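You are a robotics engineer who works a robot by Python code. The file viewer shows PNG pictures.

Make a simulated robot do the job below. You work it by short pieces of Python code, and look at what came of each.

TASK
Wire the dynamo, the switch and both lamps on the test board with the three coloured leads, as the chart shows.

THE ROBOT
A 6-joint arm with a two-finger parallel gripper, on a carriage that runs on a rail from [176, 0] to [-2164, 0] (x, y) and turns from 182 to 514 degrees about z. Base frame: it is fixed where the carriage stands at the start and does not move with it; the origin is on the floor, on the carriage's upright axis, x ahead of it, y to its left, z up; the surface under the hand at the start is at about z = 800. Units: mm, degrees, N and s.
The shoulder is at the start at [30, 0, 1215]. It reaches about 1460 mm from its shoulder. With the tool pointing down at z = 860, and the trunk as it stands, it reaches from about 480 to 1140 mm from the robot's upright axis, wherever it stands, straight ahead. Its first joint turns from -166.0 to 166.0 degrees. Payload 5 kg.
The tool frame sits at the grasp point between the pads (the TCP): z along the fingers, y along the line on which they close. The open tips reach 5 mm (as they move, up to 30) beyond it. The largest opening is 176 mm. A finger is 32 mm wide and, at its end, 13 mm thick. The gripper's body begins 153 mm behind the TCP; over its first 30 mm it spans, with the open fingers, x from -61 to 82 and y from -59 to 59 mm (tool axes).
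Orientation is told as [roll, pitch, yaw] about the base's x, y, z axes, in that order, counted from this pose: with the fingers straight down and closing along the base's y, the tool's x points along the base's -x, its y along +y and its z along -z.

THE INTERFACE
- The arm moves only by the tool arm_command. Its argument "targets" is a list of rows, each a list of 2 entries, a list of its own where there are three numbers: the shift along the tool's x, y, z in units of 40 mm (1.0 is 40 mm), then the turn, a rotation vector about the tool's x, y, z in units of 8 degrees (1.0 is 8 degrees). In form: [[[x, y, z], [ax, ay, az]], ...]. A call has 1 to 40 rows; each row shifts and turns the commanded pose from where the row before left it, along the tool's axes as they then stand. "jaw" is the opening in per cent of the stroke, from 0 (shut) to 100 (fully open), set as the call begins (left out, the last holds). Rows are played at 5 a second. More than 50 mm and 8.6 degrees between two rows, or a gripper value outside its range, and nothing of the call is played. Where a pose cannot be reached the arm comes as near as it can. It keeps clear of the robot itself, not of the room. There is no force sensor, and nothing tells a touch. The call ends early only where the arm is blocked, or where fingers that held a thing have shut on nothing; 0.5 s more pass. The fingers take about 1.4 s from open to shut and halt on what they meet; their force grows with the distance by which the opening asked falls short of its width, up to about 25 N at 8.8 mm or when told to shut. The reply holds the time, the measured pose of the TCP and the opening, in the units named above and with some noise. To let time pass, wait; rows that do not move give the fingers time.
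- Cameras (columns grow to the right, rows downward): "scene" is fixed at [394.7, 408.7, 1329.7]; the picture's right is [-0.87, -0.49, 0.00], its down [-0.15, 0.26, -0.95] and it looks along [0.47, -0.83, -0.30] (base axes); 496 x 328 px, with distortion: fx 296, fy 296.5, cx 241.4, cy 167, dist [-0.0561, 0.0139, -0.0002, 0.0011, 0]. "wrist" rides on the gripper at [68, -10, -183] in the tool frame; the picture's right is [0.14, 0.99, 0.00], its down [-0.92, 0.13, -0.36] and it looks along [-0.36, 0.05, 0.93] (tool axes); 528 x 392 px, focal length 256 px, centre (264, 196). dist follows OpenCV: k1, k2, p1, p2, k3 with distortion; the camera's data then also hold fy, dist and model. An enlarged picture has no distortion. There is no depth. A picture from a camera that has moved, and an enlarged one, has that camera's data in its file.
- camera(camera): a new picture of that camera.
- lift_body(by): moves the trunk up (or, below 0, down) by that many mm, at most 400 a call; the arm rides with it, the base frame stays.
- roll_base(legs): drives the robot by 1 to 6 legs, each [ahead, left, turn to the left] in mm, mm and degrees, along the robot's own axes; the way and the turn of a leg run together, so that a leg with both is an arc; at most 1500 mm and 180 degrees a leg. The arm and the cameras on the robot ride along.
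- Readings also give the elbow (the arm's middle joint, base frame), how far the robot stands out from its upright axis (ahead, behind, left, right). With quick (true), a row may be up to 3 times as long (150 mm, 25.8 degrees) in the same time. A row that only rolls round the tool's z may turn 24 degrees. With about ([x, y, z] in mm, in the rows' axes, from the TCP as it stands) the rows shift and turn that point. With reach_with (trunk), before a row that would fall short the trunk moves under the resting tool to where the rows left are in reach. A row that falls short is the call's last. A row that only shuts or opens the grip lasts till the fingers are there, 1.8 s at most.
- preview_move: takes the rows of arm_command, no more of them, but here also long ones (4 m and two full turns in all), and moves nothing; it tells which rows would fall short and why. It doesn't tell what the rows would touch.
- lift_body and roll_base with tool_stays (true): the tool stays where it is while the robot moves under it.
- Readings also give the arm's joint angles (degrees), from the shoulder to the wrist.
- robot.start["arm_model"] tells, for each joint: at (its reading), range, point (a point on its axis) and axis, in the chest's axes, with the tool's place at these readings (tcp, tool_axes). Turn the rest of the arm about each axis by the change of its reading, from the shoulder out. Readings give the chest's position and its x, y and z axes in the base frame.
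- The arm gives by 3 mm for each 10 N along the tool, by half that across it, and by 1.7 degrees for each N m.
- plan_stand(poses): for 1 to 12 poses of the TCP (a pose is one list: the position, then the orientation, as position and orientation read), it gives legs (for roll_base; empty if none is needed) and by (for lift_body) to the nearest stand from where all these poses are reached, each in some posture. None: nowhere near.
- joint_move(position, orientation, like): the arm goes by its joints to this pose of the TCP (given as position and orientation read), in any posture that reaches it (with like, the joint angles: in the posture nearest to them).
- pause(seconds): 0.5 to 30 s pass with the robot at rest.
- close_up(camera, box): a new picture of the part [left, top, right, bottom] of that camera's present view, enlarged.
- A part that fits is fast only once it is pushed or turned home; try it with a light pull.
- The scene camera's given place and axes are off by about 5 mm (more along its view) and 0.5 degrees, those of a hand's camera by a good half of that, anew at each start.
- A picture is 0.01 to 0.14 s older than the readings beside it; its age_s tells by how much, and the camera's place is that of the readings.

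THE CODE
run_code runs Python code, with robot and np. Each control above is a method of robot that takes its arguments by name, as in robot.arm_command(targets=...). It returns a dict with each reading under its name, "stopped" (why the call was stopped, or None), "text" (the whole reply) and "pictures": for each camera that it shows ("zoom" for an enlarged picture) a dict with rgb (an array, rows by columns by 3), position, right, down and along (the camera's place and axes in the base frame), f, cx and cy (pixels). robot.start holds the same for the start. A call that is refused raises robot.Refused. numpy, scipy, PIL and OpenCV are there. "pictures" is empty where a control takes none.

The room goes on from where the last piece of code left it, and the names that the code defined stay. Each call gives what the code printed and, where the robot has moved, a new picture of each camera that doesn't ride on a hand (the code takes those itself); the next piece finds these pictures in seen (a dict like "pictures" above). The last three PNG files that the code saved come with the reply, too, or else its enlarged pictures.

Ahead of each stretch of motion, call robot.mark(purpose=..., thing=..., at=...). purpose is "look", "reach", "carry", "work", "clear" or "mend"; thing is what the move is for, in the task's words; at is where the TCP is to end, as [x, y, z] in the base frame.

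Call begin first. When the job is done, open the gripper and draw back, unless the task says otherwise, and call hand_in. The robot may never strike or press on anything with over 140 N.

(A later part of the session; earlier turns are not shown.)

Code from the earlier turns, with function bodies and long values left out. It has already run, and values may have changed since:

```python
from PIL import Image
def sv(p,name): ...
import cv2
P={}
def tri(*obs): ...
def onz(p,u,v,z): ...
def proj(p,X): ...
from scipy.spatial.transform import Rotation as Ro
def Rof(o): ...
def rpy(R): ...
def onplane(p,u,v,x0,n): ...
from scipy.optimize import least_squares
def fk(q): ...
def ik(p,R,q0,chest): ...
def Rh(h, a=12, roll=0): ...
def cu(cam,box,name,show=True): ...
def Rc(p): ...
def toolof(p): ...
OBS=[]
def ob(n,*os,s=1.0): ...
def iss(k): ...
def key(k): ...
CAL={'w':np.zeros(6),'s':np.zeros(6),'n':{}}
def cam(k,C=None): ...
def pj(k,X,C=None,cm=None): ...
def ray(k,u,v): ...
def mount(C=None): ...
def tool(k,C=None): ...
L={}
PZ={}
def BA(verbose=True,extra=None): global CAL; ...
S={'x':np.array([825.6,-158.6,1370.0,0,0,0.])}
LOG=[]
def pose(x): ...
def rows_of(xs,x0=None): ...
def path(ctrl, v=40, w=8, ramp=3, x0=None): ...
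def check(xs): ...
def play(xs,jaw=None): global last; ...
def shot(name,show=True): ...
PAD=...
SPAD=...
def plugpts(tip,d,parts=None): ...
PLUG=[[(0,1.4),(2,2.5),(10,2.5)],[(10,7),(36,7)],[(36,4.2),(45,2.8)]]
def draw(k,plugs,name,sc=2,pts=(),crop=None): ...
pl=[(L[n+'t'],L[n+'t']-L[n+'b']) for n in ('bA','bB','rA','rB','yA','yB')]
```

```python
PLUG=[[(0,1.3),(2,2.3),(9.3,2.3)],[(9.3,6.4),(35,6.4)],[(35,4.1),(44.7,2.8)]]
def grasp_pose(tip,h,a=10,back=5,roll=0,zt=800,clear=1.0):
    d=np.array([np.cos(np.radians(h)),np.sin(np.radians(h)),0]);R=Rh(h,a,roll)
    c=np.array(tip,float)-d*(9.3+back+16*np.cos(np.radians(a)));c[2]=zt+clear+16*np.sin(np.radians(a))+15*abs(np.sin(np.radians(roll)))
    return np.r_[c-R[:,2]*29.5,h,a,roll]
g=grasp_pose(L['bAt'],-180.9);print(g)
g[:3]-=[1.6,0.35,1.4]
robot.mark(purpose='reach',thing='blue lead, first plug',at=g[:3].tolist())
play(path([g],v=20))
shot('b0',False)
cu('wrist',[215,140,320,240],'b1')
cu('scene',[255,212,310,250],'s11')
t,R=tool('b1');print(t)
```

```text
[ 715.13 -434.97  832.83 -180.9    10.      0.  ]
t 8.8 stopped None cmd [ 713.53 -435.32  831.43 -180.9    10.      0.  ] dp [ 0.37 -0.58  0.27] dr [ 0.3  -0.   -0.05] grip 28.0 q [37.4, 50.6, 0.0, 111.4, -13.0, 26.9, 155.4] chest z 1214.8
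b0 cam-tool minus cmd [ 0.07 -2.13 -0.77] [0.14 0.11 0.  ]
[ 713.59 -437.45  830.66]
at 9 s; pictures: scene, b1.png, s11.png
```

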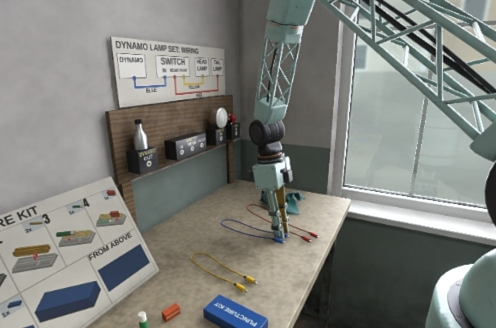

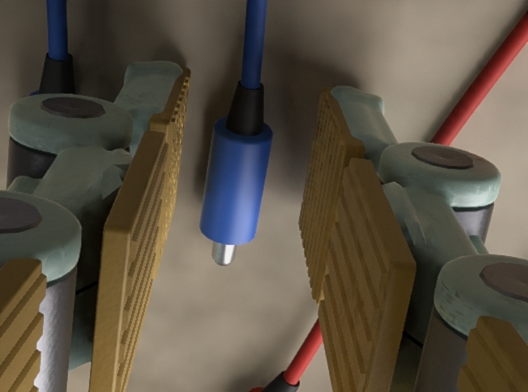

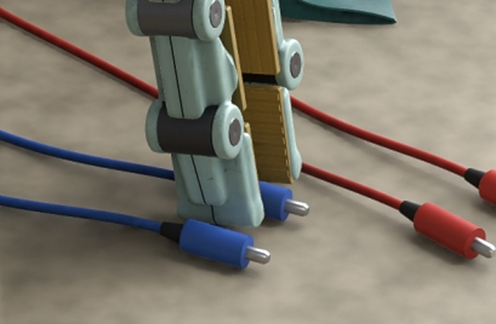

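```python
import inspect
ob('bAb',('b1',251,86),s=1.5);ob('bAt',('b1',222,262),s=2);ob('bBb',('b1',59,58),s=1.5);ob('rBb',('b1',290,382),s=2)
SPAD+=[('s11','b1',288,182,1,-1,0,14,1),('s11','b1',279,86,1,-1,1,14,1),('s11','b1',277,72,1,-1,2,14,1)]
BA()
t,R=tool('b1');print(t,CAL['n'][key('b1')])
for n in ('bAt','bAb'): print(n,R.T@(L[n]-t))
draw('s11',[(L['bAt'],L['bAt']-L['bAb'])],'o1.png',4,pts=[t+R@np.array([x,y,29.5]) for x in(-16,16) for y in (-27,14)]+[t+R@np.array([-16,27,29.5])],crop=[130,80,340,280])
```

```text
rms 0.7706234586404916 w [ 0.88  2.54  4.57 -0.17  0.08 -0.12] [0.32 0.43 1.11 0.08 0.09 0.08] 
s [ 3.69 -2.28 -5.21  0.1   0.04  0.65] [1.65 2.5  1.34 0.15 0.11 0.08] 
pad [15.29 41.46 48.1  91.96] {0: array([4.76, 0.77]), 1: array([28.3 ,  1.58])} {0: array([0.95, 0.33]), 1: array([1.12, 0.18])}
bAb [ 724.27 -435.85  805.53] [0.61 0.52 1.5 ]
bAt [ 679.56 -434.93  805.44] [0.66 0.56 1.44]
bBb [ 725.06 -396.    805.23] [0.59 0.51 1.43]
bBt [ 680.4  -394.6   805.69] [0.72 0.91 1.75]
dtop [1101.38 -219.43 1204.55] [1.61 1.2  1.68]
dyn [1075.72 -220.5  1067.67] [0.84 0.78 1.37]
front [1076.37 -500.19 1067.34] [1.24 1.22 1.74]
in [1076.25 -380.09 1067.4 ] [0.92 0.89 1.51]
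rAb [ 631.89 -492.26  805.55] [0.74 1.05 1.83]
rAt [ 589.83 -475.67  806.08] [0.88 1.4  1.95]
rBb [ 647.33 -455.22  805.64] [0.69 0.58 1.41]
rBt [ 605.08 -438.85  805.55] [0.71 0.69 1.47]
rear [1076.48 -440.37 1067.24] [1.  1.  1.6]
yAb [ 717.12 -181.33  805.27] [0.68 0.69 1.29]
yAt [ 673.07 -172.65  805.59] [0.73 0.69 1.32]
yBb [ 725.62 -141.88  805.59] [0.82 0.77 1.55]
yBt [ 681.24 -133.26  805.81] [0.81 0.76 1.52]
big [(('pad', 'a1'), array([-2.6, -1. ])), (('pad', 'a1'), array([3.7, 0.2])), (('pad', 'a1'), array([-3.9,  0.5]))]
[ 713.85 -436.9   831.02] [-0.42 -0.04 -0.46  0.02 -0.03 -0.01]
bAt [-29.3   -1.35  31.2 ]
bAb [14.71 -1.14 23.28]
at 9 s; pictures: o1.png
```

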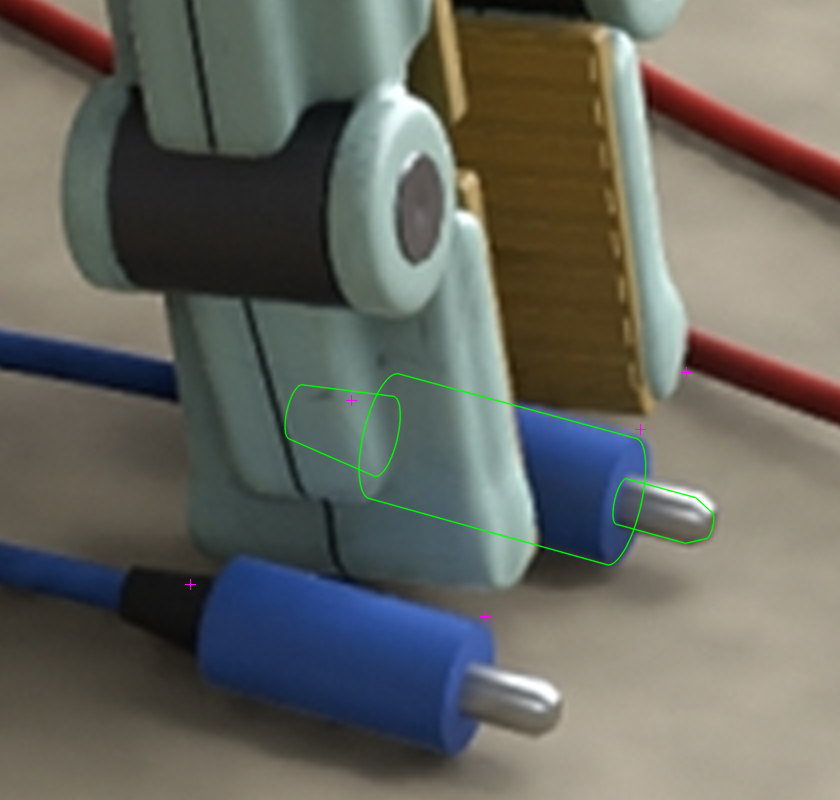

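```python
play([S['x']],jaw=0)
shot('c0',False)
cu('wrist',[215,140,320,240],'c1')
cu('scene',[255,212,310,250],'s12')
```

```text
t 9.5 stopped None cmd [ 713.53 -435.32  831.43 -180.9    10.      0.  ] dp [ 0.57 -0.48  0.27] dr [ 0.3  -0.   -0.05] grip 12.9 q [37.4, 50.5, 0.0, 111.4, -13.0, 26.8, 155.4] chest z 1214.8
c0 cam-tool minus cmd [ 0.22 -1.94 -0.8 ] [0.13 0.09 0.01]
at 10 s; pictures: scene, c1.png, s12.png
```

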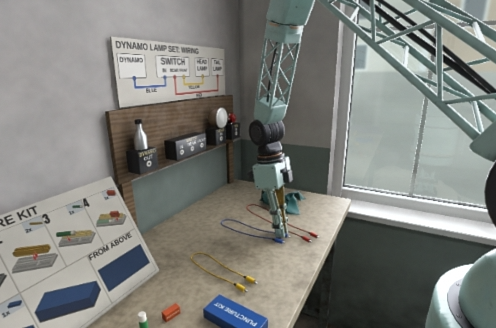

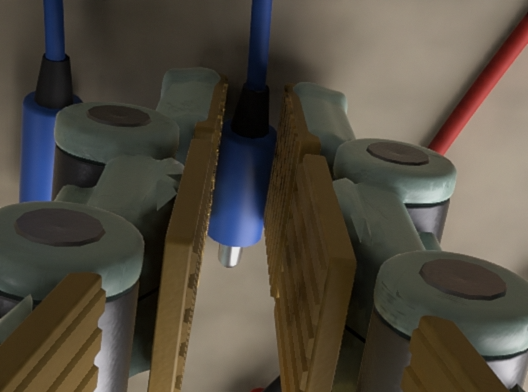

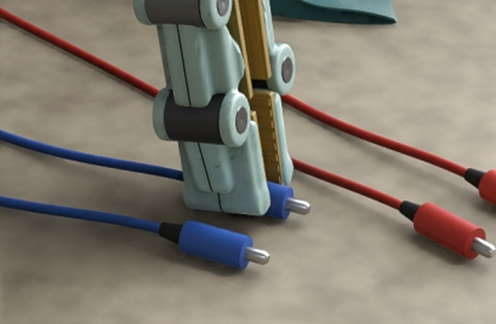

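```python
CAL['n'][key('c1')]=CAL['n'][key('b1')]
t,R=tool('c1');X,e=tri(('c1',228.5,264),('s12',309,208.5));print(R.T@(X-t),e)
def inhand(k,u,v,a=10,ref=(-29.3,0,31.2)):
    # pixel of the wrist camera -> point in the tool frame, on the plane in which the plug lay when gripped
    c,M=mount();p=P[k];d=M@np.array([(u-p['cx'])/p['f'],(v-p['cy'])/p['f'],1]);n=np.array([np.sin(np.radians(a)),0,np.cos(np.radians(a))])
    return c+d*((np.array(ref)-c)@n)/(d@n)
print(inhand('c1',228.5,264),inhand('c1',256,88))
TIP=np.array([-29.6,0,31.2])
def at_tip(X,a=10,roll=0,h=0): return np.r_[np.array(X,float)-Rh(h,a,roll)@TIP,h,a,roll]
pre=at_tip(L['dyn']-[25,0,0]);print(pre)
xs=path([[716,-435,930,-178,10,0],[900,-260,1090,-10,10,0],pre],v=35,w=8);check(xs)
robot.mark(purpose='carry',thing='blue lead, first plug, to dynamo OUT',at=pre[:3].tolist())
play(xs)
shot('d0')
cu('wrist',[200,170,310,280],'d1')
cu('scene',[125,130,195,180],'s13')
```

```text
[-29.44   0.14  30.77] [0.3, 0.3]
[-29.33  -0.03  31.2 ] [14.32  0.05 23.51]
[1016.15 -220.5  1093.26    0.     10.      0.  ]
26 rows; q min [ 16.18  31.37   0.    97.68 -20.86  25.32 -19.66] max [ 37.24  49.59   0.   116.04   4.63  36.77 155.11] err 0.0 every row is in reach
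t 15.3 stopped None cmd [1016.15 -220.5  1093.26    0.     10.      0.  ] dp [ 1.25 -0.7   0.64] dr [ 0.39  0.1  -0.33] grip 12.9 q [16.3, 36.1, 0.0, 97.6, 5.1, 37.0, -19.8] chest z 1214.8
d0 cam-tool minus cmd [ 1.13  0.07 -1.31] [ 0.47  0.07 -0.3 ]
at 15 s; pictures: scene, d0.png, d1.png, s13.png
```

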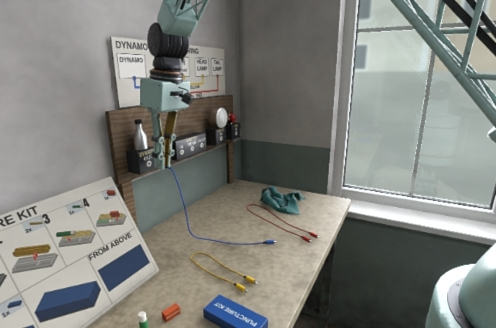

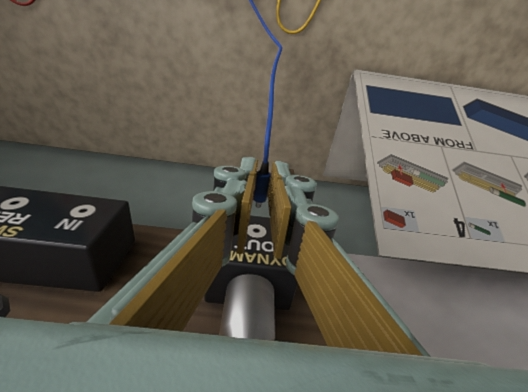

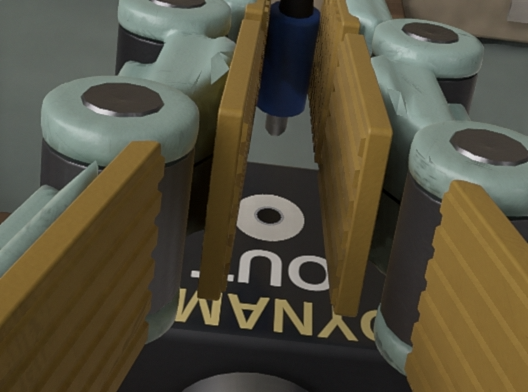

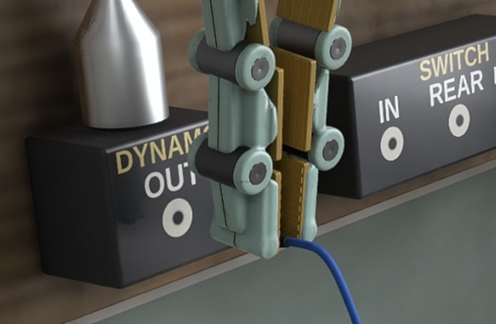

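```python
from scipy.ndimage import map_coordinates
def ring(k,X,dbg=False):
    # centre of a socket's white ring, from its outer edge
    g=P[k]['rgb'].astype(float).mean(2);t=np.linspace(0,2*np.pi,72,endpoint=False);off=np.zeros(2);X=np.array(X,float)
    c0=pj(k,X)
    def samp(rs,off):
        pts=X+np.stack([0*np.outer(t,rs),np.outer(np.cos(t),rs),np.outer(np.sin(t),rs)],-1);uv=pj(k,pts)+off
        return map_coordinates(g,[uv[...,1]-.5,uv[...,0]-.5],order=1,mode='nearest'),uv
    best=max(((np.mean(samp(np.array([6,7.5,8.5]),np.array([a,b]))[0])-np.mean(samp(np.array([1,11.5]),np.array([a,b]))[0]),a,b) for a in range(-30,31,2) for b in range(-30,31,2)))
    off=np.array(best[1:],float);rs=np.linspace(7,12.5,111)
    for it in range(2):
        v,uv=samp(rs,off);E=[]
        hi=np.median(v[:,:10]);lo=np.median(v[:,-10:])
        for i in range(len(t)):
            h,l=v[i,:10].mean(),v[i,-10:].mean()
            if abs(h-hi)>.25*(hi-lo) or abs(l-lo)>.2*(hi-lo): continue
            j=np.argmax(v[i]<(h+l)/2);E.append(uv[i,j])
        E=np.array(E);Q=np.array([onplane(k,u,w,X,[1,0,0]) for u,w in E])[:,1:]
        s=least_squares(lambda x:np.linalg.norm(Q-x[:2],axis=1)-x[2],[X[1],X[2],10],loss='soft_l1',f_scale=.15)
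        c=pj(k,[X[0],s.x[0],s.x[1]]);off=c-c0
    print('ring',k,c,'r',round(s.x[2],2),'n',len(E),'sd',round(s.fun.std(),2),'yz',s.x[:2])
    return (k,c[0],c[1])
cu('wrist',[0,175,110,257],'d2')
cu('wrist',[215,140,320,240],'d3')
cu('scene',[145,145,185,175],'s14')
OBS=[o for o in OBS if o[0] not in('dyn','in','rear','front')]
ob('dyn',*[ring(k,L['dyn']) for k in('s3','w4','x3','d1')],s=.5)
ob('in',*[ring(k,L['in']) for k in('s3','w3','x3','d2')],s=.5)
ob('rear',*[ring(k,L['rear']) for k in('s3','w3','x3','d2')],s=.5)
ob('front',*[ring(k,L['front']) for k in('s3','w3')],s=.5)
```

```text
ring s3 [116.4  227.22] r 9.57 n 72 sd 0.05 yz [-220.03 1067.91]
ring w4 [294.02 176.  ] r 9.65 n 72 sd 0.04 yz [-220.64 1067.68]
ring x3 [422.14 124.25] r 9.78 n 72 sd 0.09 yz [-220.51 1068.  ]
ring d1 [269.06 217.01] r 9.46 n 72 sd 0.4 yz [-219.3  1069.84]
ring s3 [311.65 159.84] r 9.58 n 72 sd 0.06 yz [-380.12 1067.55]
ring w3 [414.75 165.99] r 9.66 n 72 sd 0.05 yz [-380.1  1067.62]
ring x3 [161.36  93.36] r 9.81 n 72 sd 0.1 yz [-380.03 1067.84]
ring d2 [397.05 172.84] r 9.54 n 72 sd 0.04 yz [-377.4  1069.27]
ring s3 [372.85 138.74] r 9.57 n 65 sd 0.06 yz [-440.3  1067.38]
ring w3 [274.71 151.  ] r 9.66 n 72 sd 0.05 yz [-440.04 1067.56]
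ring x3 [61.5  81.55] r 9.81 n 72 sd 0.1 yz [-439.96 1067.75]
ring d2 [ 70.09 135.62] r 9.57 n 69 sd 0.06 yz [-436.94 1069.02]
ring s3 [428.73 119.47] r 9.57 n 72 sd 0.07 yz [-500.01 1067.36]
ring w3 [133.26 135.87] r 9.67 n 72 sd 0.06 yz [-499.77 1067.84]
at 15 s; pictures: d2.png, d3.png, s14.png
```

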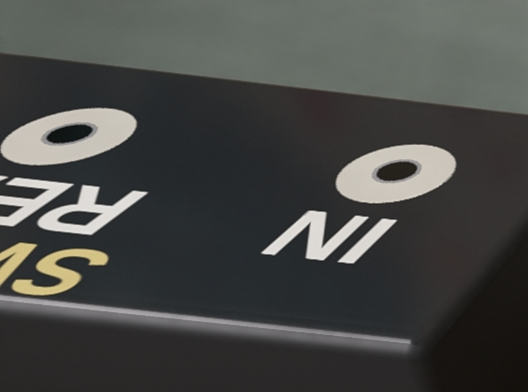

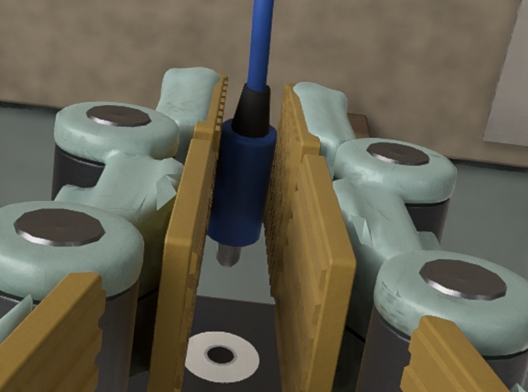

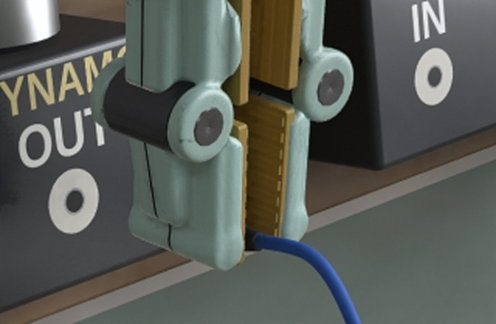

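```python
def hole(k,u,v,r=22):
    g=P[k]['rgb'].astype(float).mean(2);u0,v0=int(u),int(v);w=cv2.GaussianBlur(g,(0,0),.7)[v0-r:v0+r+1,u0-r:u0+r+1]
    m=(w<w[r,r]+.25*(np.percentile(w,85)-w[r,r])).astype(np.uint8);n,lab=cv2.connectedComponents(m);ys,xs_=np.nonzero(lab==lab[r,r])
    c=(k,xs_.mean()+u0-r+.5,ys.mean()+v0-r+.5);print('hole',c,len(ys));return c
OBS=[o for o in OBS if not(o[0]=='dyn' and o[1]=='d1')]
ob('dyn',hole('d1',267,215),s=.6)
# points fixed in the hand: name, picture, wrist picture of that stop, u, v, sigma
HOB=[('kR','d3','d3',398,154,1.5),('kL','d3','d3',119,116,1.5),('kR','s14','d3',208,127,1.5),('kL','s14','d3',329,87,1.5),('b1','d3','d3',257,88,1.5),('b1','s14','d3',257,241,2),
     ('t1','c1','c1',228.5,264,2),('t1','s12','c1',309,208.5,1.5)]
ob('bBb',('c1',56,58),s=1.5)
H={'kR':np.array([19.,22,-15]),'kL':np.array([19.,-22,-15])}
def BA(show=()):
    global CAL
    names=sorted({o[0] for o in OBS});names=[n for n in names if sum(o[0]==n for o in OBS)>1];hn=sorted({o[0] for o in HOB})
    keys=sorted({key(o[1]) for o in OBS if not iss(o[1])}|{key(s[1]) for s in SPAD}|{key(o[2]) for o in HOB})
    sets=sorted({p[-1] for p in PAD})
    x0=np.r_[CAL['w'],CAL['s'],np.concatenate([CAL['n'].get(k,np.zeros(6)) for k in keys]),np.concatenate([L[n] if n in L else tri(*[o[1:4] for o in OBS if o[0]==n])[0] for n in names]),np.concatenate([H.get(n,[0,0,25.]) for n in hn]),15,42,48,92,np.array([[5 if s==0 else 28,0] for s in sets]).ravel()]
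    pics={o[1] for o in OBS}|{s[0] for s in SPAD}|{o[1] for o in HOB};tp={s[1] for s in SPAD}|{o[2] for o in HOB}
    def un(x):
        C={'w':x[:6],'s':x[6:12],'n':{k:x[12+6*i:18+6*i] for i,k in enumerate(keys)}}
        j=12+6*len(keys);LL={n:x[j+3*i:j+3*i+3] for i,n in enumerate(names)};j+=3*len(names)
        HH={n:x[j+3*i:j+3*i+3] for i,n in enumerate(hn)};j+=3*len(hn)
        return C,LL,HH,x[j:j+4],{s:x[j+4+2*i:j+6+2*i] for i,s in enumerate(sets)}
    def f(x,lab=False):
        C,LL,HH,pd,zs=un(x);r=[];lb=[];cms={k:cam(k,C) for k in pics};T={k:tool(k,C) for k in tp}
        for n,k,u,v,s in OBS:
            if n in LL: r.append((pj(k,LL[n],cm=cms[k])-[u,v])/s);lb.append((n,k))
        m=mount(C)
        def pp(sd,sx,e,h,s): return np.array([sx*pd[0],sd*(h+zs[s][1]),zs[s][0]-(pd[e] if e else 0)])
        for k,u,v,sd,sx,e,h,s in PAD: r.append((pj(k,pp(sd,sx,e,h,s),cm=m)-[u,v])/4);lb.append(('pad',k))
        for k,kw,u,v,sd,sx,e,h,s in SPAD:
            t,R=T[kw];r.append((pj(k,t+R@pp(sd,sx,e,h,s),cm=cms[k])-[u,v])/2.5);lb.append(('spad',k))
        for n,k,kw,u,v,s in HOB:
            t,R=T[kw];r.append((pj(k,t+R@HH[n],cm=cms[k])-[u,v])/s);lb.append((n,k))
        if lab: return r,lb
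        r+= [C['w']/[3,3,4,.3,.3,.3],C['s']/[5,5,8,.5,.5,.5]]+[v/[1,1,1,.12,.12,.12] for v in C['n'].values()]+[[(zs[0][0]-4.7)/.7]]+[[(zs[s][1]-.7)/.7] for s in sets]
        so=np.array([LL[n] for n in('dyn','in','rear','front','head','tail') if n in LL]);r+=[(so[:,2]-so[:,2].mean())/.2,(so[:,0]-so[:,0].mean())/.7]
        pz=np.array([LL[c+a+e][2] for c in'bry' for a in'AB' for e in'tb']);r.append((pz-pz.mean())/.5)
        r.append((HH['kR']-HH['kL']*[1,-1,1])/.3)
        return np.concatenate(r)
    s=least_squares(f,x0,max_nfev=8);C,LL,HH,pd,zs=un(s.x);CAL=C;L.update(LL);H.update(HH);PZ.update(zs)
    print('rms',round(np.sqrt(np.mean(s.fun**2)),2),'w',C['w'],'s',C['s'],'pad',pd,zs)
    for n in show: print(n,LL[n] if n in LL else HH[n])
    r,lb=f(s.x,True);print('big',[(l,np.round(a,1)) for a,l in zip(r,lb) if np.abs(a).max()>2.5])
BA(['dyn','in','rear','front','bAt','bBt','kR','kL','b1','t1'])
t,R=tool('d3');print(t-S['x'][:3],CAL['n'][key('d3')])
tipH=inhand('d3',227.5,263,ref=H['t1']);print(tipH,inhand('d3',257,88,ref=H['t1']))
print('socket - tip',L['dyn']-(t+R@tipH),'axis',R@(tipH-H['b1'])/44)
for l in LOG: print(l)
```

```text
hole ('d1', np.float64(269.0581395348837), np.float64(215.97674418604652)) 258
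rms 0.55 w [ 0.76  2.47  3.56 -0.16  0.1  -0.11] s [ 3.88 -1.1  -6.34  0.17  0.01  0.66] pad [15.41 41.39 48.07 92.15] {0: array([4.75, 1.39]), 1: array([28.51,  1.75])}
dyn [1076.76 -220.3  1067.57]
in [1077.07 -380.17 1067.59]
rear [1077.09 -440.15 1067.59]
front [1077.18 -500.14 1067.59]
bAt [ 679.57 -434.74  805.34]
bBt [ 680.42 -394.41  805.38]
kR [ 16.38  23.95 -16.64]
kL [ 16.36 -23.88 -16.67]
b1 [14.37  0.24 24.35]
t1 [-29.13  -0.06  30.76]
big [(('pad', 'a1'), array([2.9, 0.1])), (('pad', 'a1'), array([-2.7,  0.3]))]
[ 0.99 -0.86 -1.7 ] [-0.68 -0.32  0.16  0.03 -0.06  0.02]
[-28.81  -0.37  30.7 ] [14.71  0.17 23.03]
socket - tip [25.97  1.46  1.32] axis [ 0.99 -0.02  0.03]
(array([ 727. , -434. ,  905. , -180.5,   12. ,    0. ]), array([1.7, 0.7, 0.2]), array([ 0.39,  0.2 , -0.18]))
(array([ 713.53, -435.32,  831.43, -180.9 ,   10.  ,    0.  ]), array([ 0.37, -0.58,  0.27]), array([ 0.3 , -0.  , -0.05]))
(array([ 713.53, -435.32,  831.43, -180.9 ,   10.  ,    0.  ]), array([ 0.57, -0.48,  0.27]), array([ 0.3 , -0.  , -0.05]))
(array([1016.15, -220.5 , 1093.26,    0.  ,   10.  ,    0.  ]), array([ 1.25, -0.7 ,  0.64]), array([ 0.39,  0.1 , -0.33]))
at 15 s; pictures: none, as the robot has not moved
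```

```python
TIP=tipH.copy()
def tipcmd(x=None):
    p,R=pose(S['x'] if x is None else x);return p+R@TIP
SOCK=tipcmd()+[25.97,1.4,1.2]    # socket mouth in commanded coordinates
x=at_tip(SOCK-[3,0,0],h=.7)
robot.mark(purpose='carry',thing='blue lead, first plug, to dynamo OUT',at=x[:3].tolist())
play(path([x],v=9,ramp=2))
shot('e0',False)
cu('wrist',[222,168,310,234],'e1')
cu('scene',[128,140,188,180],'s15')
```

```text
t 16.7 stopped None cmd [1039.12 -219.51 1094.46    0.7    10.      0.  ] dp [ 1.98 -0.79  0.34] dr [ 0.  -0.  -0.1] grip 12.9 q [15.7, 37.5, 0.0, 94.4, 4.5, 38.6, -19.7] chest z 1214.7
e0 cam-tool minus cmd [ 0.75 -1.22 -0.23] [-0.13  0.02 -0.03]
at 17 s; pictures: scene, e1.png, s15.png
```

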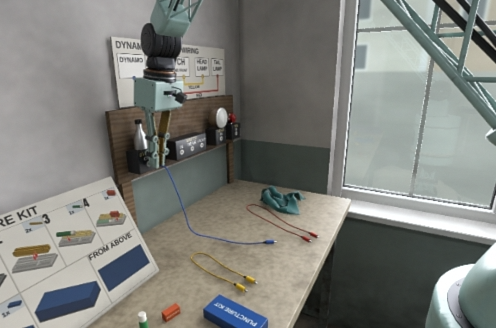

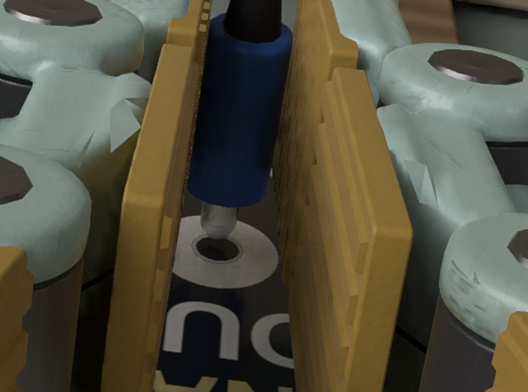

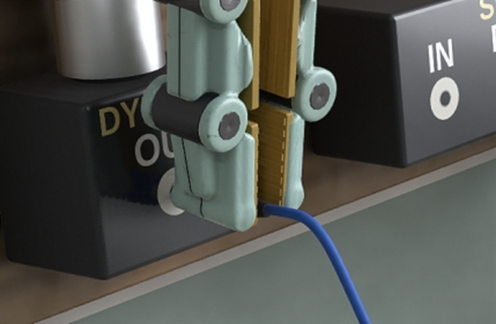

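```python
def locate(kw,wobs=(),sobs=()):
    # refine this stop's tool pose: wobs = (landmark,pic,u,v) in the wrist camera, sobs = (hand point,pic,u,v) in the scene camera
    ky=key(kw)
    def f(x):
        CAL['n'][ky]=x;t,R=tool(kw)
        return np.concatenate([x/[1,1,1,.12,.12,.12]]+[(pj(k,L[n])-[u,v])/.8 for n,k,u,v in wobs]+[(pj(k,t+R@H[n])-[u,v])/1. for n,k,u,v in sobs])
    s=least_squares(f,np.zeros(6));CAL['n'][ky]=s.x;t,R=tool(kw)
    print('locate res',np.round(s.fun,1),'tool-cmd',t-S['x'][:3],np.degrees(Ro.from_matrix(R@pose(S['x'])[1].T).as_rotvec()));return t,R
def boxat(cam_,X,w=88):
    if cam_=='scene':
        p=robot.start['pictures']['scene'];o,R=cam('s3');d=(np.array(X)-o)@R;a=d[:2]/d[2];r2=a@a;a=a*(1-.0561*r2+.0139*r2*r2);u,v=241.4+296*a[0],167+296.5*a[1];W,Hh=496,328
    else:
        u,v=pj(cam_,X);W,Hh=528,392
    h=w*Hh/W;u=np.clip(u,w/2,W-w/2);v=np.clip(v,h/2,Hh-h/2);return [u-w/2,v-h/2,u+w/2,v+h/2]
cu('wrist',boxat('e0',L['in']),'e2',False)
t,R=locate('e1',[('dyn',)+hole('e1',217,250,26),('in',)+ring('e2',L['in'])],[('kR','s15',228,124),('kL','s15',319,97)])
print('socket - tip',L['dyn']-(t+R@TIP))
draw('e1',[(t+R@TIP,R@(TIP-[14.7,.1,23.2]))],'o1.png',3,pts=[L['dyn']],crop=[140,0,320,300])
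```

```text
hole ('e1', np.float64(217.57285714285715), np.float64(249.0542857142857)) 700
ring e2 [254.61 201.14] r 9.64 n 72 sd 0.04 yz [-380.39 1069.49]
locate res [-0.4 -0.3  1.3  0.5  1.2  1.1 -0.7 -0.2  0.6 -0.2  0.7  1.9 -0.1 -0.7] tool-cmd [ 0.96 -1.15 -1.62] [ 0.05  0.1  -0.07]
socket - tip [3.02 0.34 0.03]
at 17 s; pictures: o1.png
```

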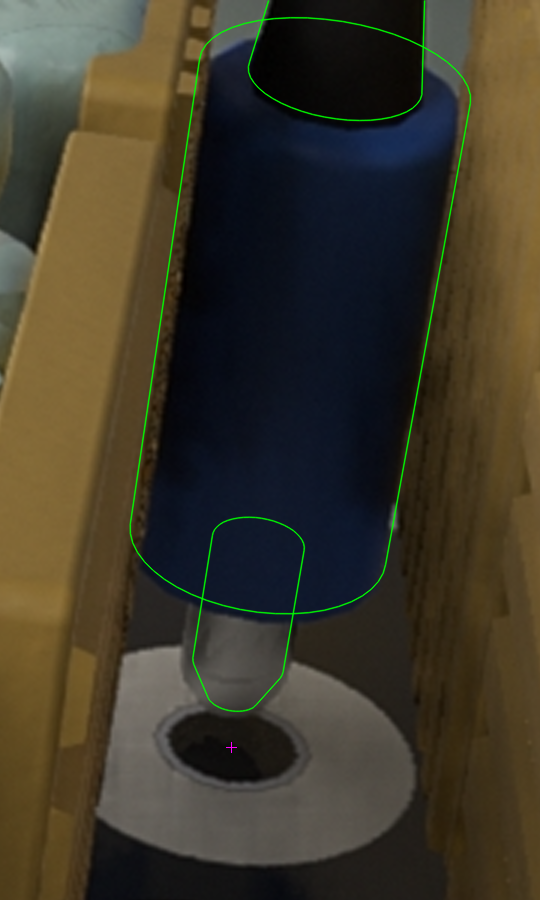

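```python
x=S['x']+[14.8,0.3,0,0,0,0]
robot.mark(purpose='work',thing='blue plug into dynamo OUT',at=x[:3].tolist())
play(path([x],v=3.5,ramp=2))
shot('f0',False)
cu('wrist',[222,155,310,221],'f1')
cu('scene',[128,140,188,180],'s16')
cu('wrist',boxat('f0',L['in']),'f2',False)
```

```text
t 18.2 stopped None cmd [1053.92 -219.21 1094.46    0.7    10.      0.  ] dp [-1.42 -0.09  0.54] dr [-0.01  0.7   0.  ] grip 12.9 q [15.4, 38.5, 0.0, 92.1, 4.0, 40.4, -19.0] chest z 1215.5
f0 cam-tool minus cmd [-2.05 -0.88 -0.34] [-0.06  0.56 -0.01]
at 18 s; pictures: scene, f1.png, s16.png
```

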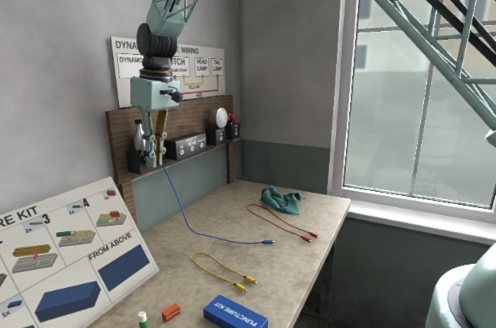

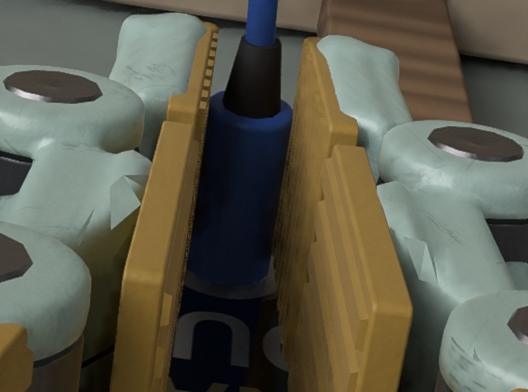

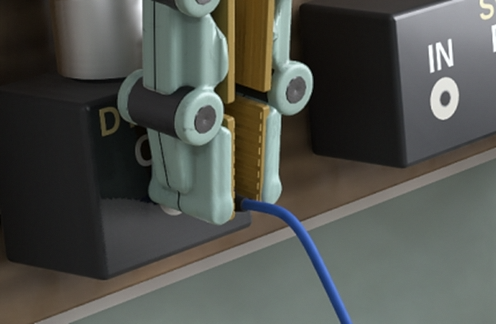

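```python
t,R=locate('f1',[('in',)+ring('f2',L['in'])],[('kR','s16',204,119),('kL','s16',295,91)])
print('socket - tip',L['dyn']-(t+R@TIP), inhand('f1',261,42,ref=H['t1']))
def gam(k,crop,name,sc=4,g=.55):
    im=P[k]['rgb'][crop[1]:crop[3],crop[0]:crop[2]];im=cv2.resize(im,None,fx=sc,fy=sc,interpolation=cv2.INTER_CUBIC);Image.fromarray((255*(im/255.)**g).astype(np.uint8)).save(name)
gam('f1',[160,200,310,340],'o1.png')
```

```text
ring f2 [262.84 200.85] r 9.6 n 72 sd 0.05 yz [-379.33 1068.83]
locate res [ 0.  -0.4  0.1  0.2 -0.1  0.4 -0.1 -0.1  0.3  0.6  0.1 -0.8] tool-cmd [-2.43 -0.99 -0.63] [-0.05  0.59 -0.06]
socket - tip [-8.18 -0.08 -0.68] [15.01 -0.04 22.98]
at 18 s; pictures: o1.png
```

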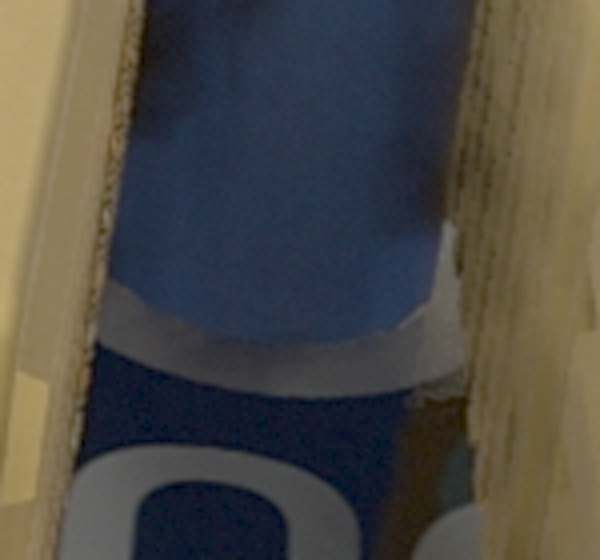

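```python
x=S['x']+[-4.7,0,0,0,0,0]
robot.mark(purpose='work',thing='blue plug in dynamo OUT, light pull',at=x[:3].tolist())
play(path([x],v=2.5,ramp=1))
shot('g0',False)
cu('wrist',[222,155,310,221],'g1')
cu('scene',[128,140,188,180],'s17')
cu('wrist',boxat('g0',L['in']),'g2',False)
gam('g1',[160,200,310,340],'o1.png')
```

```text
t 18.8 stopped None cmd [1049.22 -219.21 1094.46    0.7    10.      0.  ] dp [ 2.88 -0.09  0.24] dr [-0.1  -0.2  -0.12] grip 12.9 q [15.5, 38.2, 0.0, 93.0, 4.4, 39.1, -19.3] chest z 1216.0
g0 cam-tool minus cmd [2.97 0.34 0.01] [-0.01 -0.22 -0.15]
at 19 s; pictures: scene, g1.png, s17.png, o1.png
```

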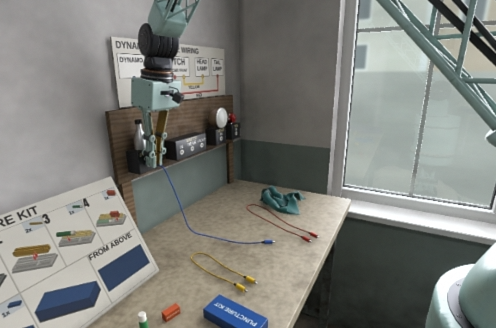

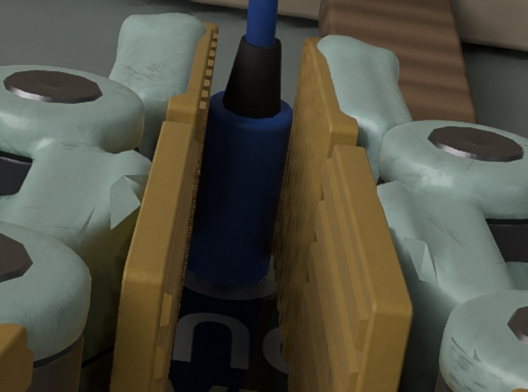

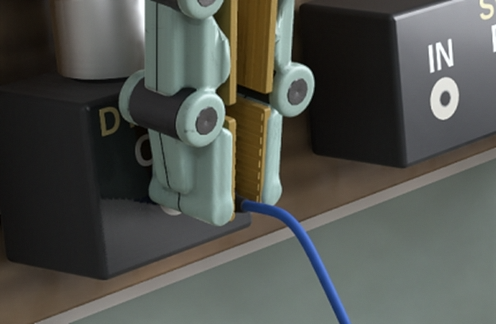

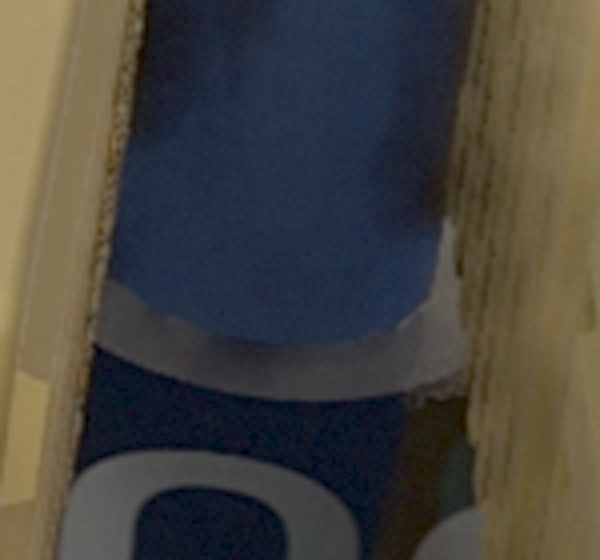

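```python
cu('scene',boxat('scene',[705,-392,805],55),'s18')
cu('scene',[160,160,320,290],'s19')
```

```text
at 19 s; pictures: s18.png, s19.png
```

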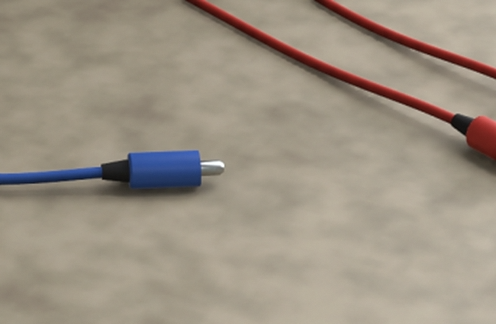

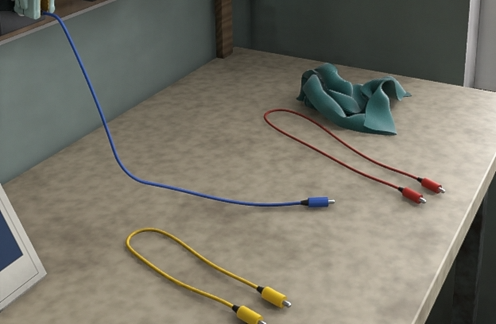

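```python
ZP=805.4
def onT(k,tp,bk):
    a,b=onz(k,*tp,ZP),onz(k,*bk,ZP);h=np.degrees(np.arctan2(*(a-b)[[1,0]]));print('tip',a,'len',np.linalg.norm(a-b).round(1),'h',h.round(1));return a,h
tp,h=onT('s18',(224,167),(102,171.5))
def hover(g,d=45): return np.r_[g[:3]-Rh(*g[3:])[:,2]*d,g[3:]]
g=grasp_pose(tp,h,zt=798.8);hv=hover(g);print(g,hv)
x0=S['x'].copy()
xs=path([x0+[-10,0,55,0,0,0],[830,-320,1100,h*.75,10,0],hv],v=40,w=8);check(xs)
robot.mark(purpose='clear',thing='blue plug in dynamo OUT',at=(x0[:3]+[-10,0,45]).tolist())
play([x0+[1,0,0,0,0,0]],jaw=16)
robot.mark(purpose='reach',thing='blue lead, second plug',at=g[:3].tolist())
play(xs)
shot('h0',False)
cu('wrist',[215,130,320,209],'h1')
cu('scene',boxat('scene',L['dyn'],55),'s20')
```

```text
tip [ 711.63 -383.6   805.4 ] len 45.3 h -148.0
[ 741.47 -364.97  831.63 -148.03   10.      0.  ] [ 748.1  -360.83  875.95 -148.03   10.      0.  ]
22 rows; q min [ 15.56  30.43   0.    93.   -21.73  24.2  -18.38] max [ 28.9   45.62   0.   116.63   4.12  40.28 139.47] err 0.0 every row is in reach
t 19.4 stopped None cmd [1050.22 -219.21 1094.46    0.7    10.      0.  ] dp [ 0.78 -1.19  0.64] dr [ 0.29  0.1  -0.15] grip 27.5 q [15.6, 38.3, 0.0, 92.7, 4.8, 39.6, -19.6] chest z 1216.0
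t 24.2 stopped None cmd [ 748.1  -360.83  875.95 -148.03   10.      0.  ] dp [ 0.9  -0.77 -0.35] dr [ 0.06  0.27 -0.11] grip 27.5 q [29.0, 45.6, 0.0, 116.4, -21.5, 24.6, 139.2] chest z 1216.0
h0 cam-tool minus cmd [ 0.54 -2.83 -1.14] [-0.02  0.29 -0.08]
at 24 s; pictures: scene, h1.png, s20.png
```

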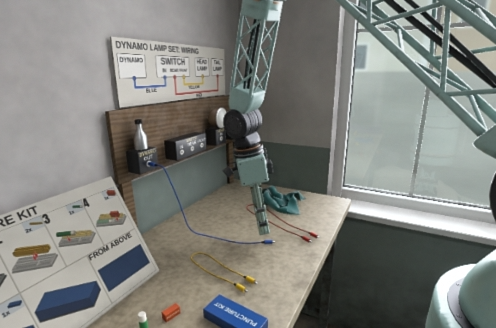

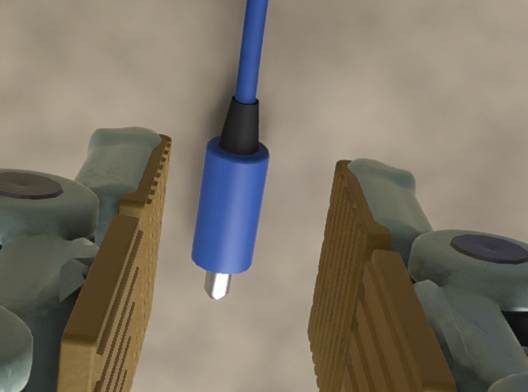

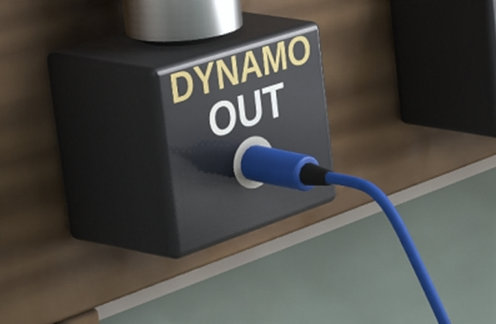

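```python
t,R=tool('h1')
a,hh=onT('h1',(217,296),(245.5,101))
cu('scene',boxat('scene',[735,-365,850],60),'s21',False)
def knuck(t,R,w): return [t+R@(H[n]*[sx,1,1]+[0,sg*(w-12.9)/2,0]) for n,sg in(('kR',1),('kL',-1)) for sx in(1,-1)]
draw('s21',[(a,[np.cos(np.radians(hh)),np.sin(np.radians(hh)),0])],'o1.png',3,pts=knuck(t,R,27.5)+[t+R@np.array([x,-15,28.5]) for x in(-15.4,15.4)],crop=[130,20,400,300])
```

```text
tip [ 712.43 -384.27  805.4 ] len 44.7 h -148.1
at 24 s; pictures: o1.png
```

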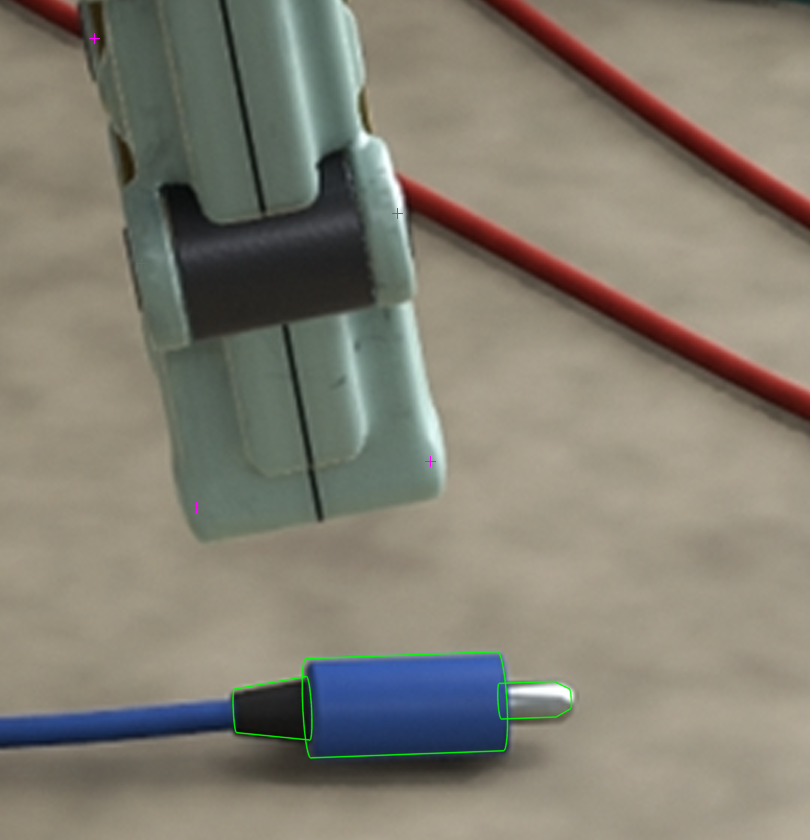

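```python
WANT=np.array([-29.8,0,30.9])
g=S['x'].copy();g[:3]+=a-(t+R@WANT);print(g)
g[2]=831.9
robot.mark(purpose='reach',thing='blue lead, second plug',at=g[:3].tolist())
play(path([g],v=15,ramp=2))
play([g],jaw=0)
shot('i0',False)
cu('wrist',[222,152,310,218],'i1')
cu('scene',boxat('scene',[735,-365,825],55),'s22')
```

```text
[ 741.49 -363.09  831.64 -148.03   10.      0.  ]
t 25.6 stopped None cmd [ 741.49 -363.09  831.9  -148.03   10.      0.  ] dp [1.81 0.29 0.1 ] dr [-0.02  0.22  0.01] grip 27.5 q [29.3, 49.2, 0.0, 116.8, -25.6, 21.0, 143.1] chest z 1216.0
t 26.3 stopped None cmd [ 741.49 -363.09  831.9  -148.03   10.      0.  ] dp [1.91 0.19 0.  ] dr [-0.02  0.22  0.01] grip 12.9 q [29.3, 49.2, 0.0, 116.8, -25.6, 20.9, 143.2] chest z 1216.0
i0 cam-tool minus cmd [ 0.97 -1.37 -0.08] [-0.08  0.18 -0.07]
at 26 s; pictures: scene, i1.png, s22.png
```

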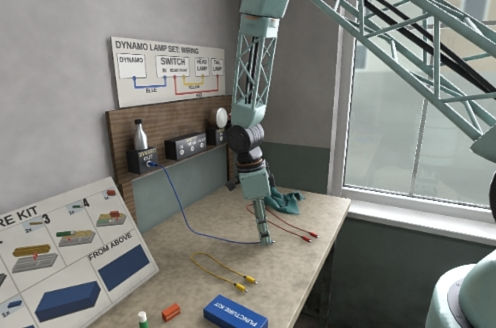

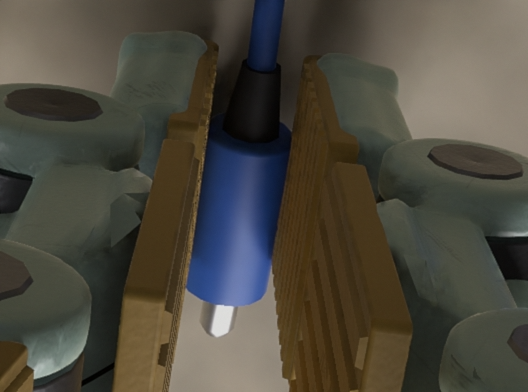

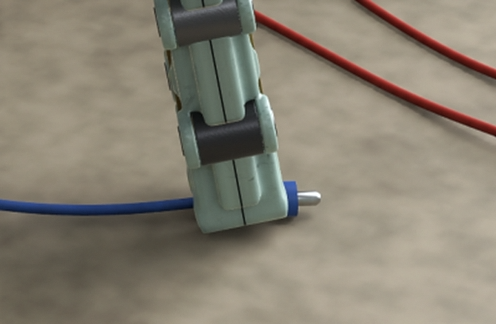

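```python
H['kLf']=H['kL']*[-1,1,1];H['kRf']=H['kR']*[-1,1,1];H['kLm']=H['kL']*[0,1,1]
L['tmp']=onz('s22',320.5,198.5,ZP)
t,R=locate('i1',[('tmp','i1',217.5,332)],[('kLm','s22',229,130)])
X,e=tri(('i1',217.5,332),('s22',320.5,198.5));TIP=R.T@(X-t);print(TIP,e,inhand('i1',262,67,ref=TIP))
OFF=np.array([-1.0,1.1,1.4])   # command minus true place, near the board
pre=at_tip(L['in']+OFF-[12,0,0],h=.3)
xs=path([S['x']+[3,0,100,3,0,0],[900,-385,1095,-5,10,0],pre],v=35,w=8);check(xs)
robot.mark(purpose='carry',thing='blue lead, second plug, to switch IN',at=pre[:3].tolist())
play(xs)
shot('j0')
cu('wrist',[222,160,310,226],'j1')
cu('scene',boxat('scene',L['in']+[-25,0,20],55),'s23')
```

```text
locate res [-0.2  0.8 -0.8  0.5 -0.3 -0.3 -0.2 -0.8 -1.9  1.8] tool-cmd [ 0.68 -1.22  0.9 ] [-0.01  0.17 -0.06]
[-30.72  -0.18  33.32] [0.0, 0.0] [13.4   0.34 25.54]
23 rows; q min [ 26.19  33.58   0.    86.96 -24.98  21.26 -30.86] max [ 29.3   48.27   0.   117.17   6.53  43.36 142.01] err 0.0 every row is in reach
t 31.4 stopped None cmd [1028.03 -379.07 1096.47    0.3    10.      0.  ] dp [ 1.07 -0.53  1.13] dr [ 0.2   0.3  -0.07] grip 12.9 q [26.2, 40.9, 0.0, 86.8, 6.5, 43.6, -30.8] chest z 1216.0
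j0 cam-tool minus cmd [ 2.55 -0.77 -0.46] [-0.09  0.04 -0.06]
at 31 s; pictures: scene, j0.png, j1.png, s23.png
```

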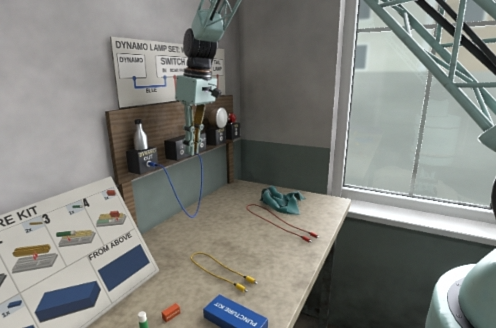

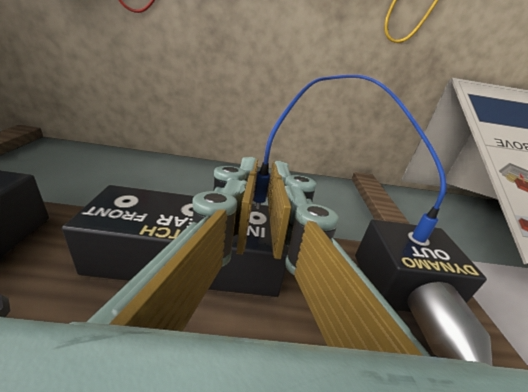

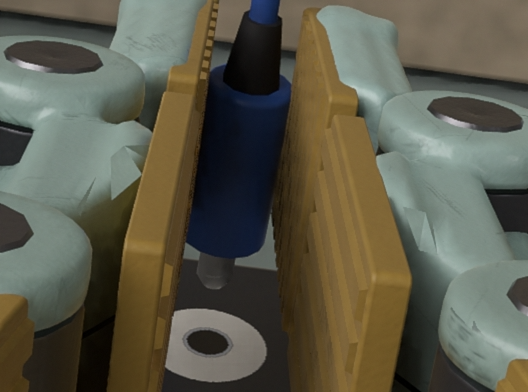

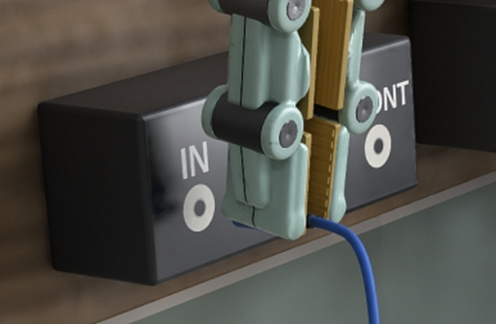

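```python
cu('wrist',boxat('j0',L['front']),'j2',False)
wo=[('in',)+hole('j1',209,342,28),('front',)+ring('j2',L['front'])]
t,R=locate('j1',wo,[('kR','s23',289,134),('kL','s23',364,109)])
X,e=tri(('j1',264,19),('s23',309,221));BK=R.T@(X-t);print('back',BK,e)
print(inhand('j1',213.5,284,ref=BK),inhand('j1',213.5,284,ref=TIP))
T2=inhand('j1',213.5,284,ref=TIP);B2=inhand('j1',264,19,ref=TIP)
print('socket - tip',L['in']-(t+R@T2),R@(T2-B2))
draw('s23',[(t+R@T2,R@(T2-B2))],'o1.png',5,pts=[L['in']]+knuck(t,R,12.9),crop=[170,90,390,260])
t0,R0_=tool('i1')
draw('s22',[(t0+R0_@TIP,R0_@(TIP-B2))],'o2.png',5,pts=knuck(t0,R0_,12.9)+[t0+R0_@np.array([x,-20,28.5]) for x in(-15.4,0,15.4)],crop=[160,90,340,250])
t0,R0_=tool('c1')
draw('s12',[(t0+R0_@H['t1'],R0_@(TIP-B2))],'o3.png',5,pts=knuck(t0,R0_,12.9)+[t0+R0_@np.array([x,-20,28.5]) for x in(-15.4,0,15.4)],crop=[150,80,330,240])
```

```text
hole ('j1', np.float64(207.7241847826087), np.float64(342.39130434782606)) 736
ring j2 [266.6  207.02] r 9.52 n 72 sd 0.04 yz [-498.66 1070.43]
locate res [-0.2 -1.  -0.6  0.5  0.6  1.5 -0.3  0.7  0.4 -0.8 -1.   0.2  0.4  0.4] tool-cmd [ 1.2  -0.93 -0.57] [ 0.05  0.11 -0.17]
back [13.16  0.85 25.13] [0.5, 0.5]
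[-30.56  -0.81  32.84] [-30.78  -0.79  33.33]
socket - tip [11.79  0.52 -0.75] [44.97 -1.3  -0.09]
at 31 s; pictures: o1.png, o2.png, o3.png
```

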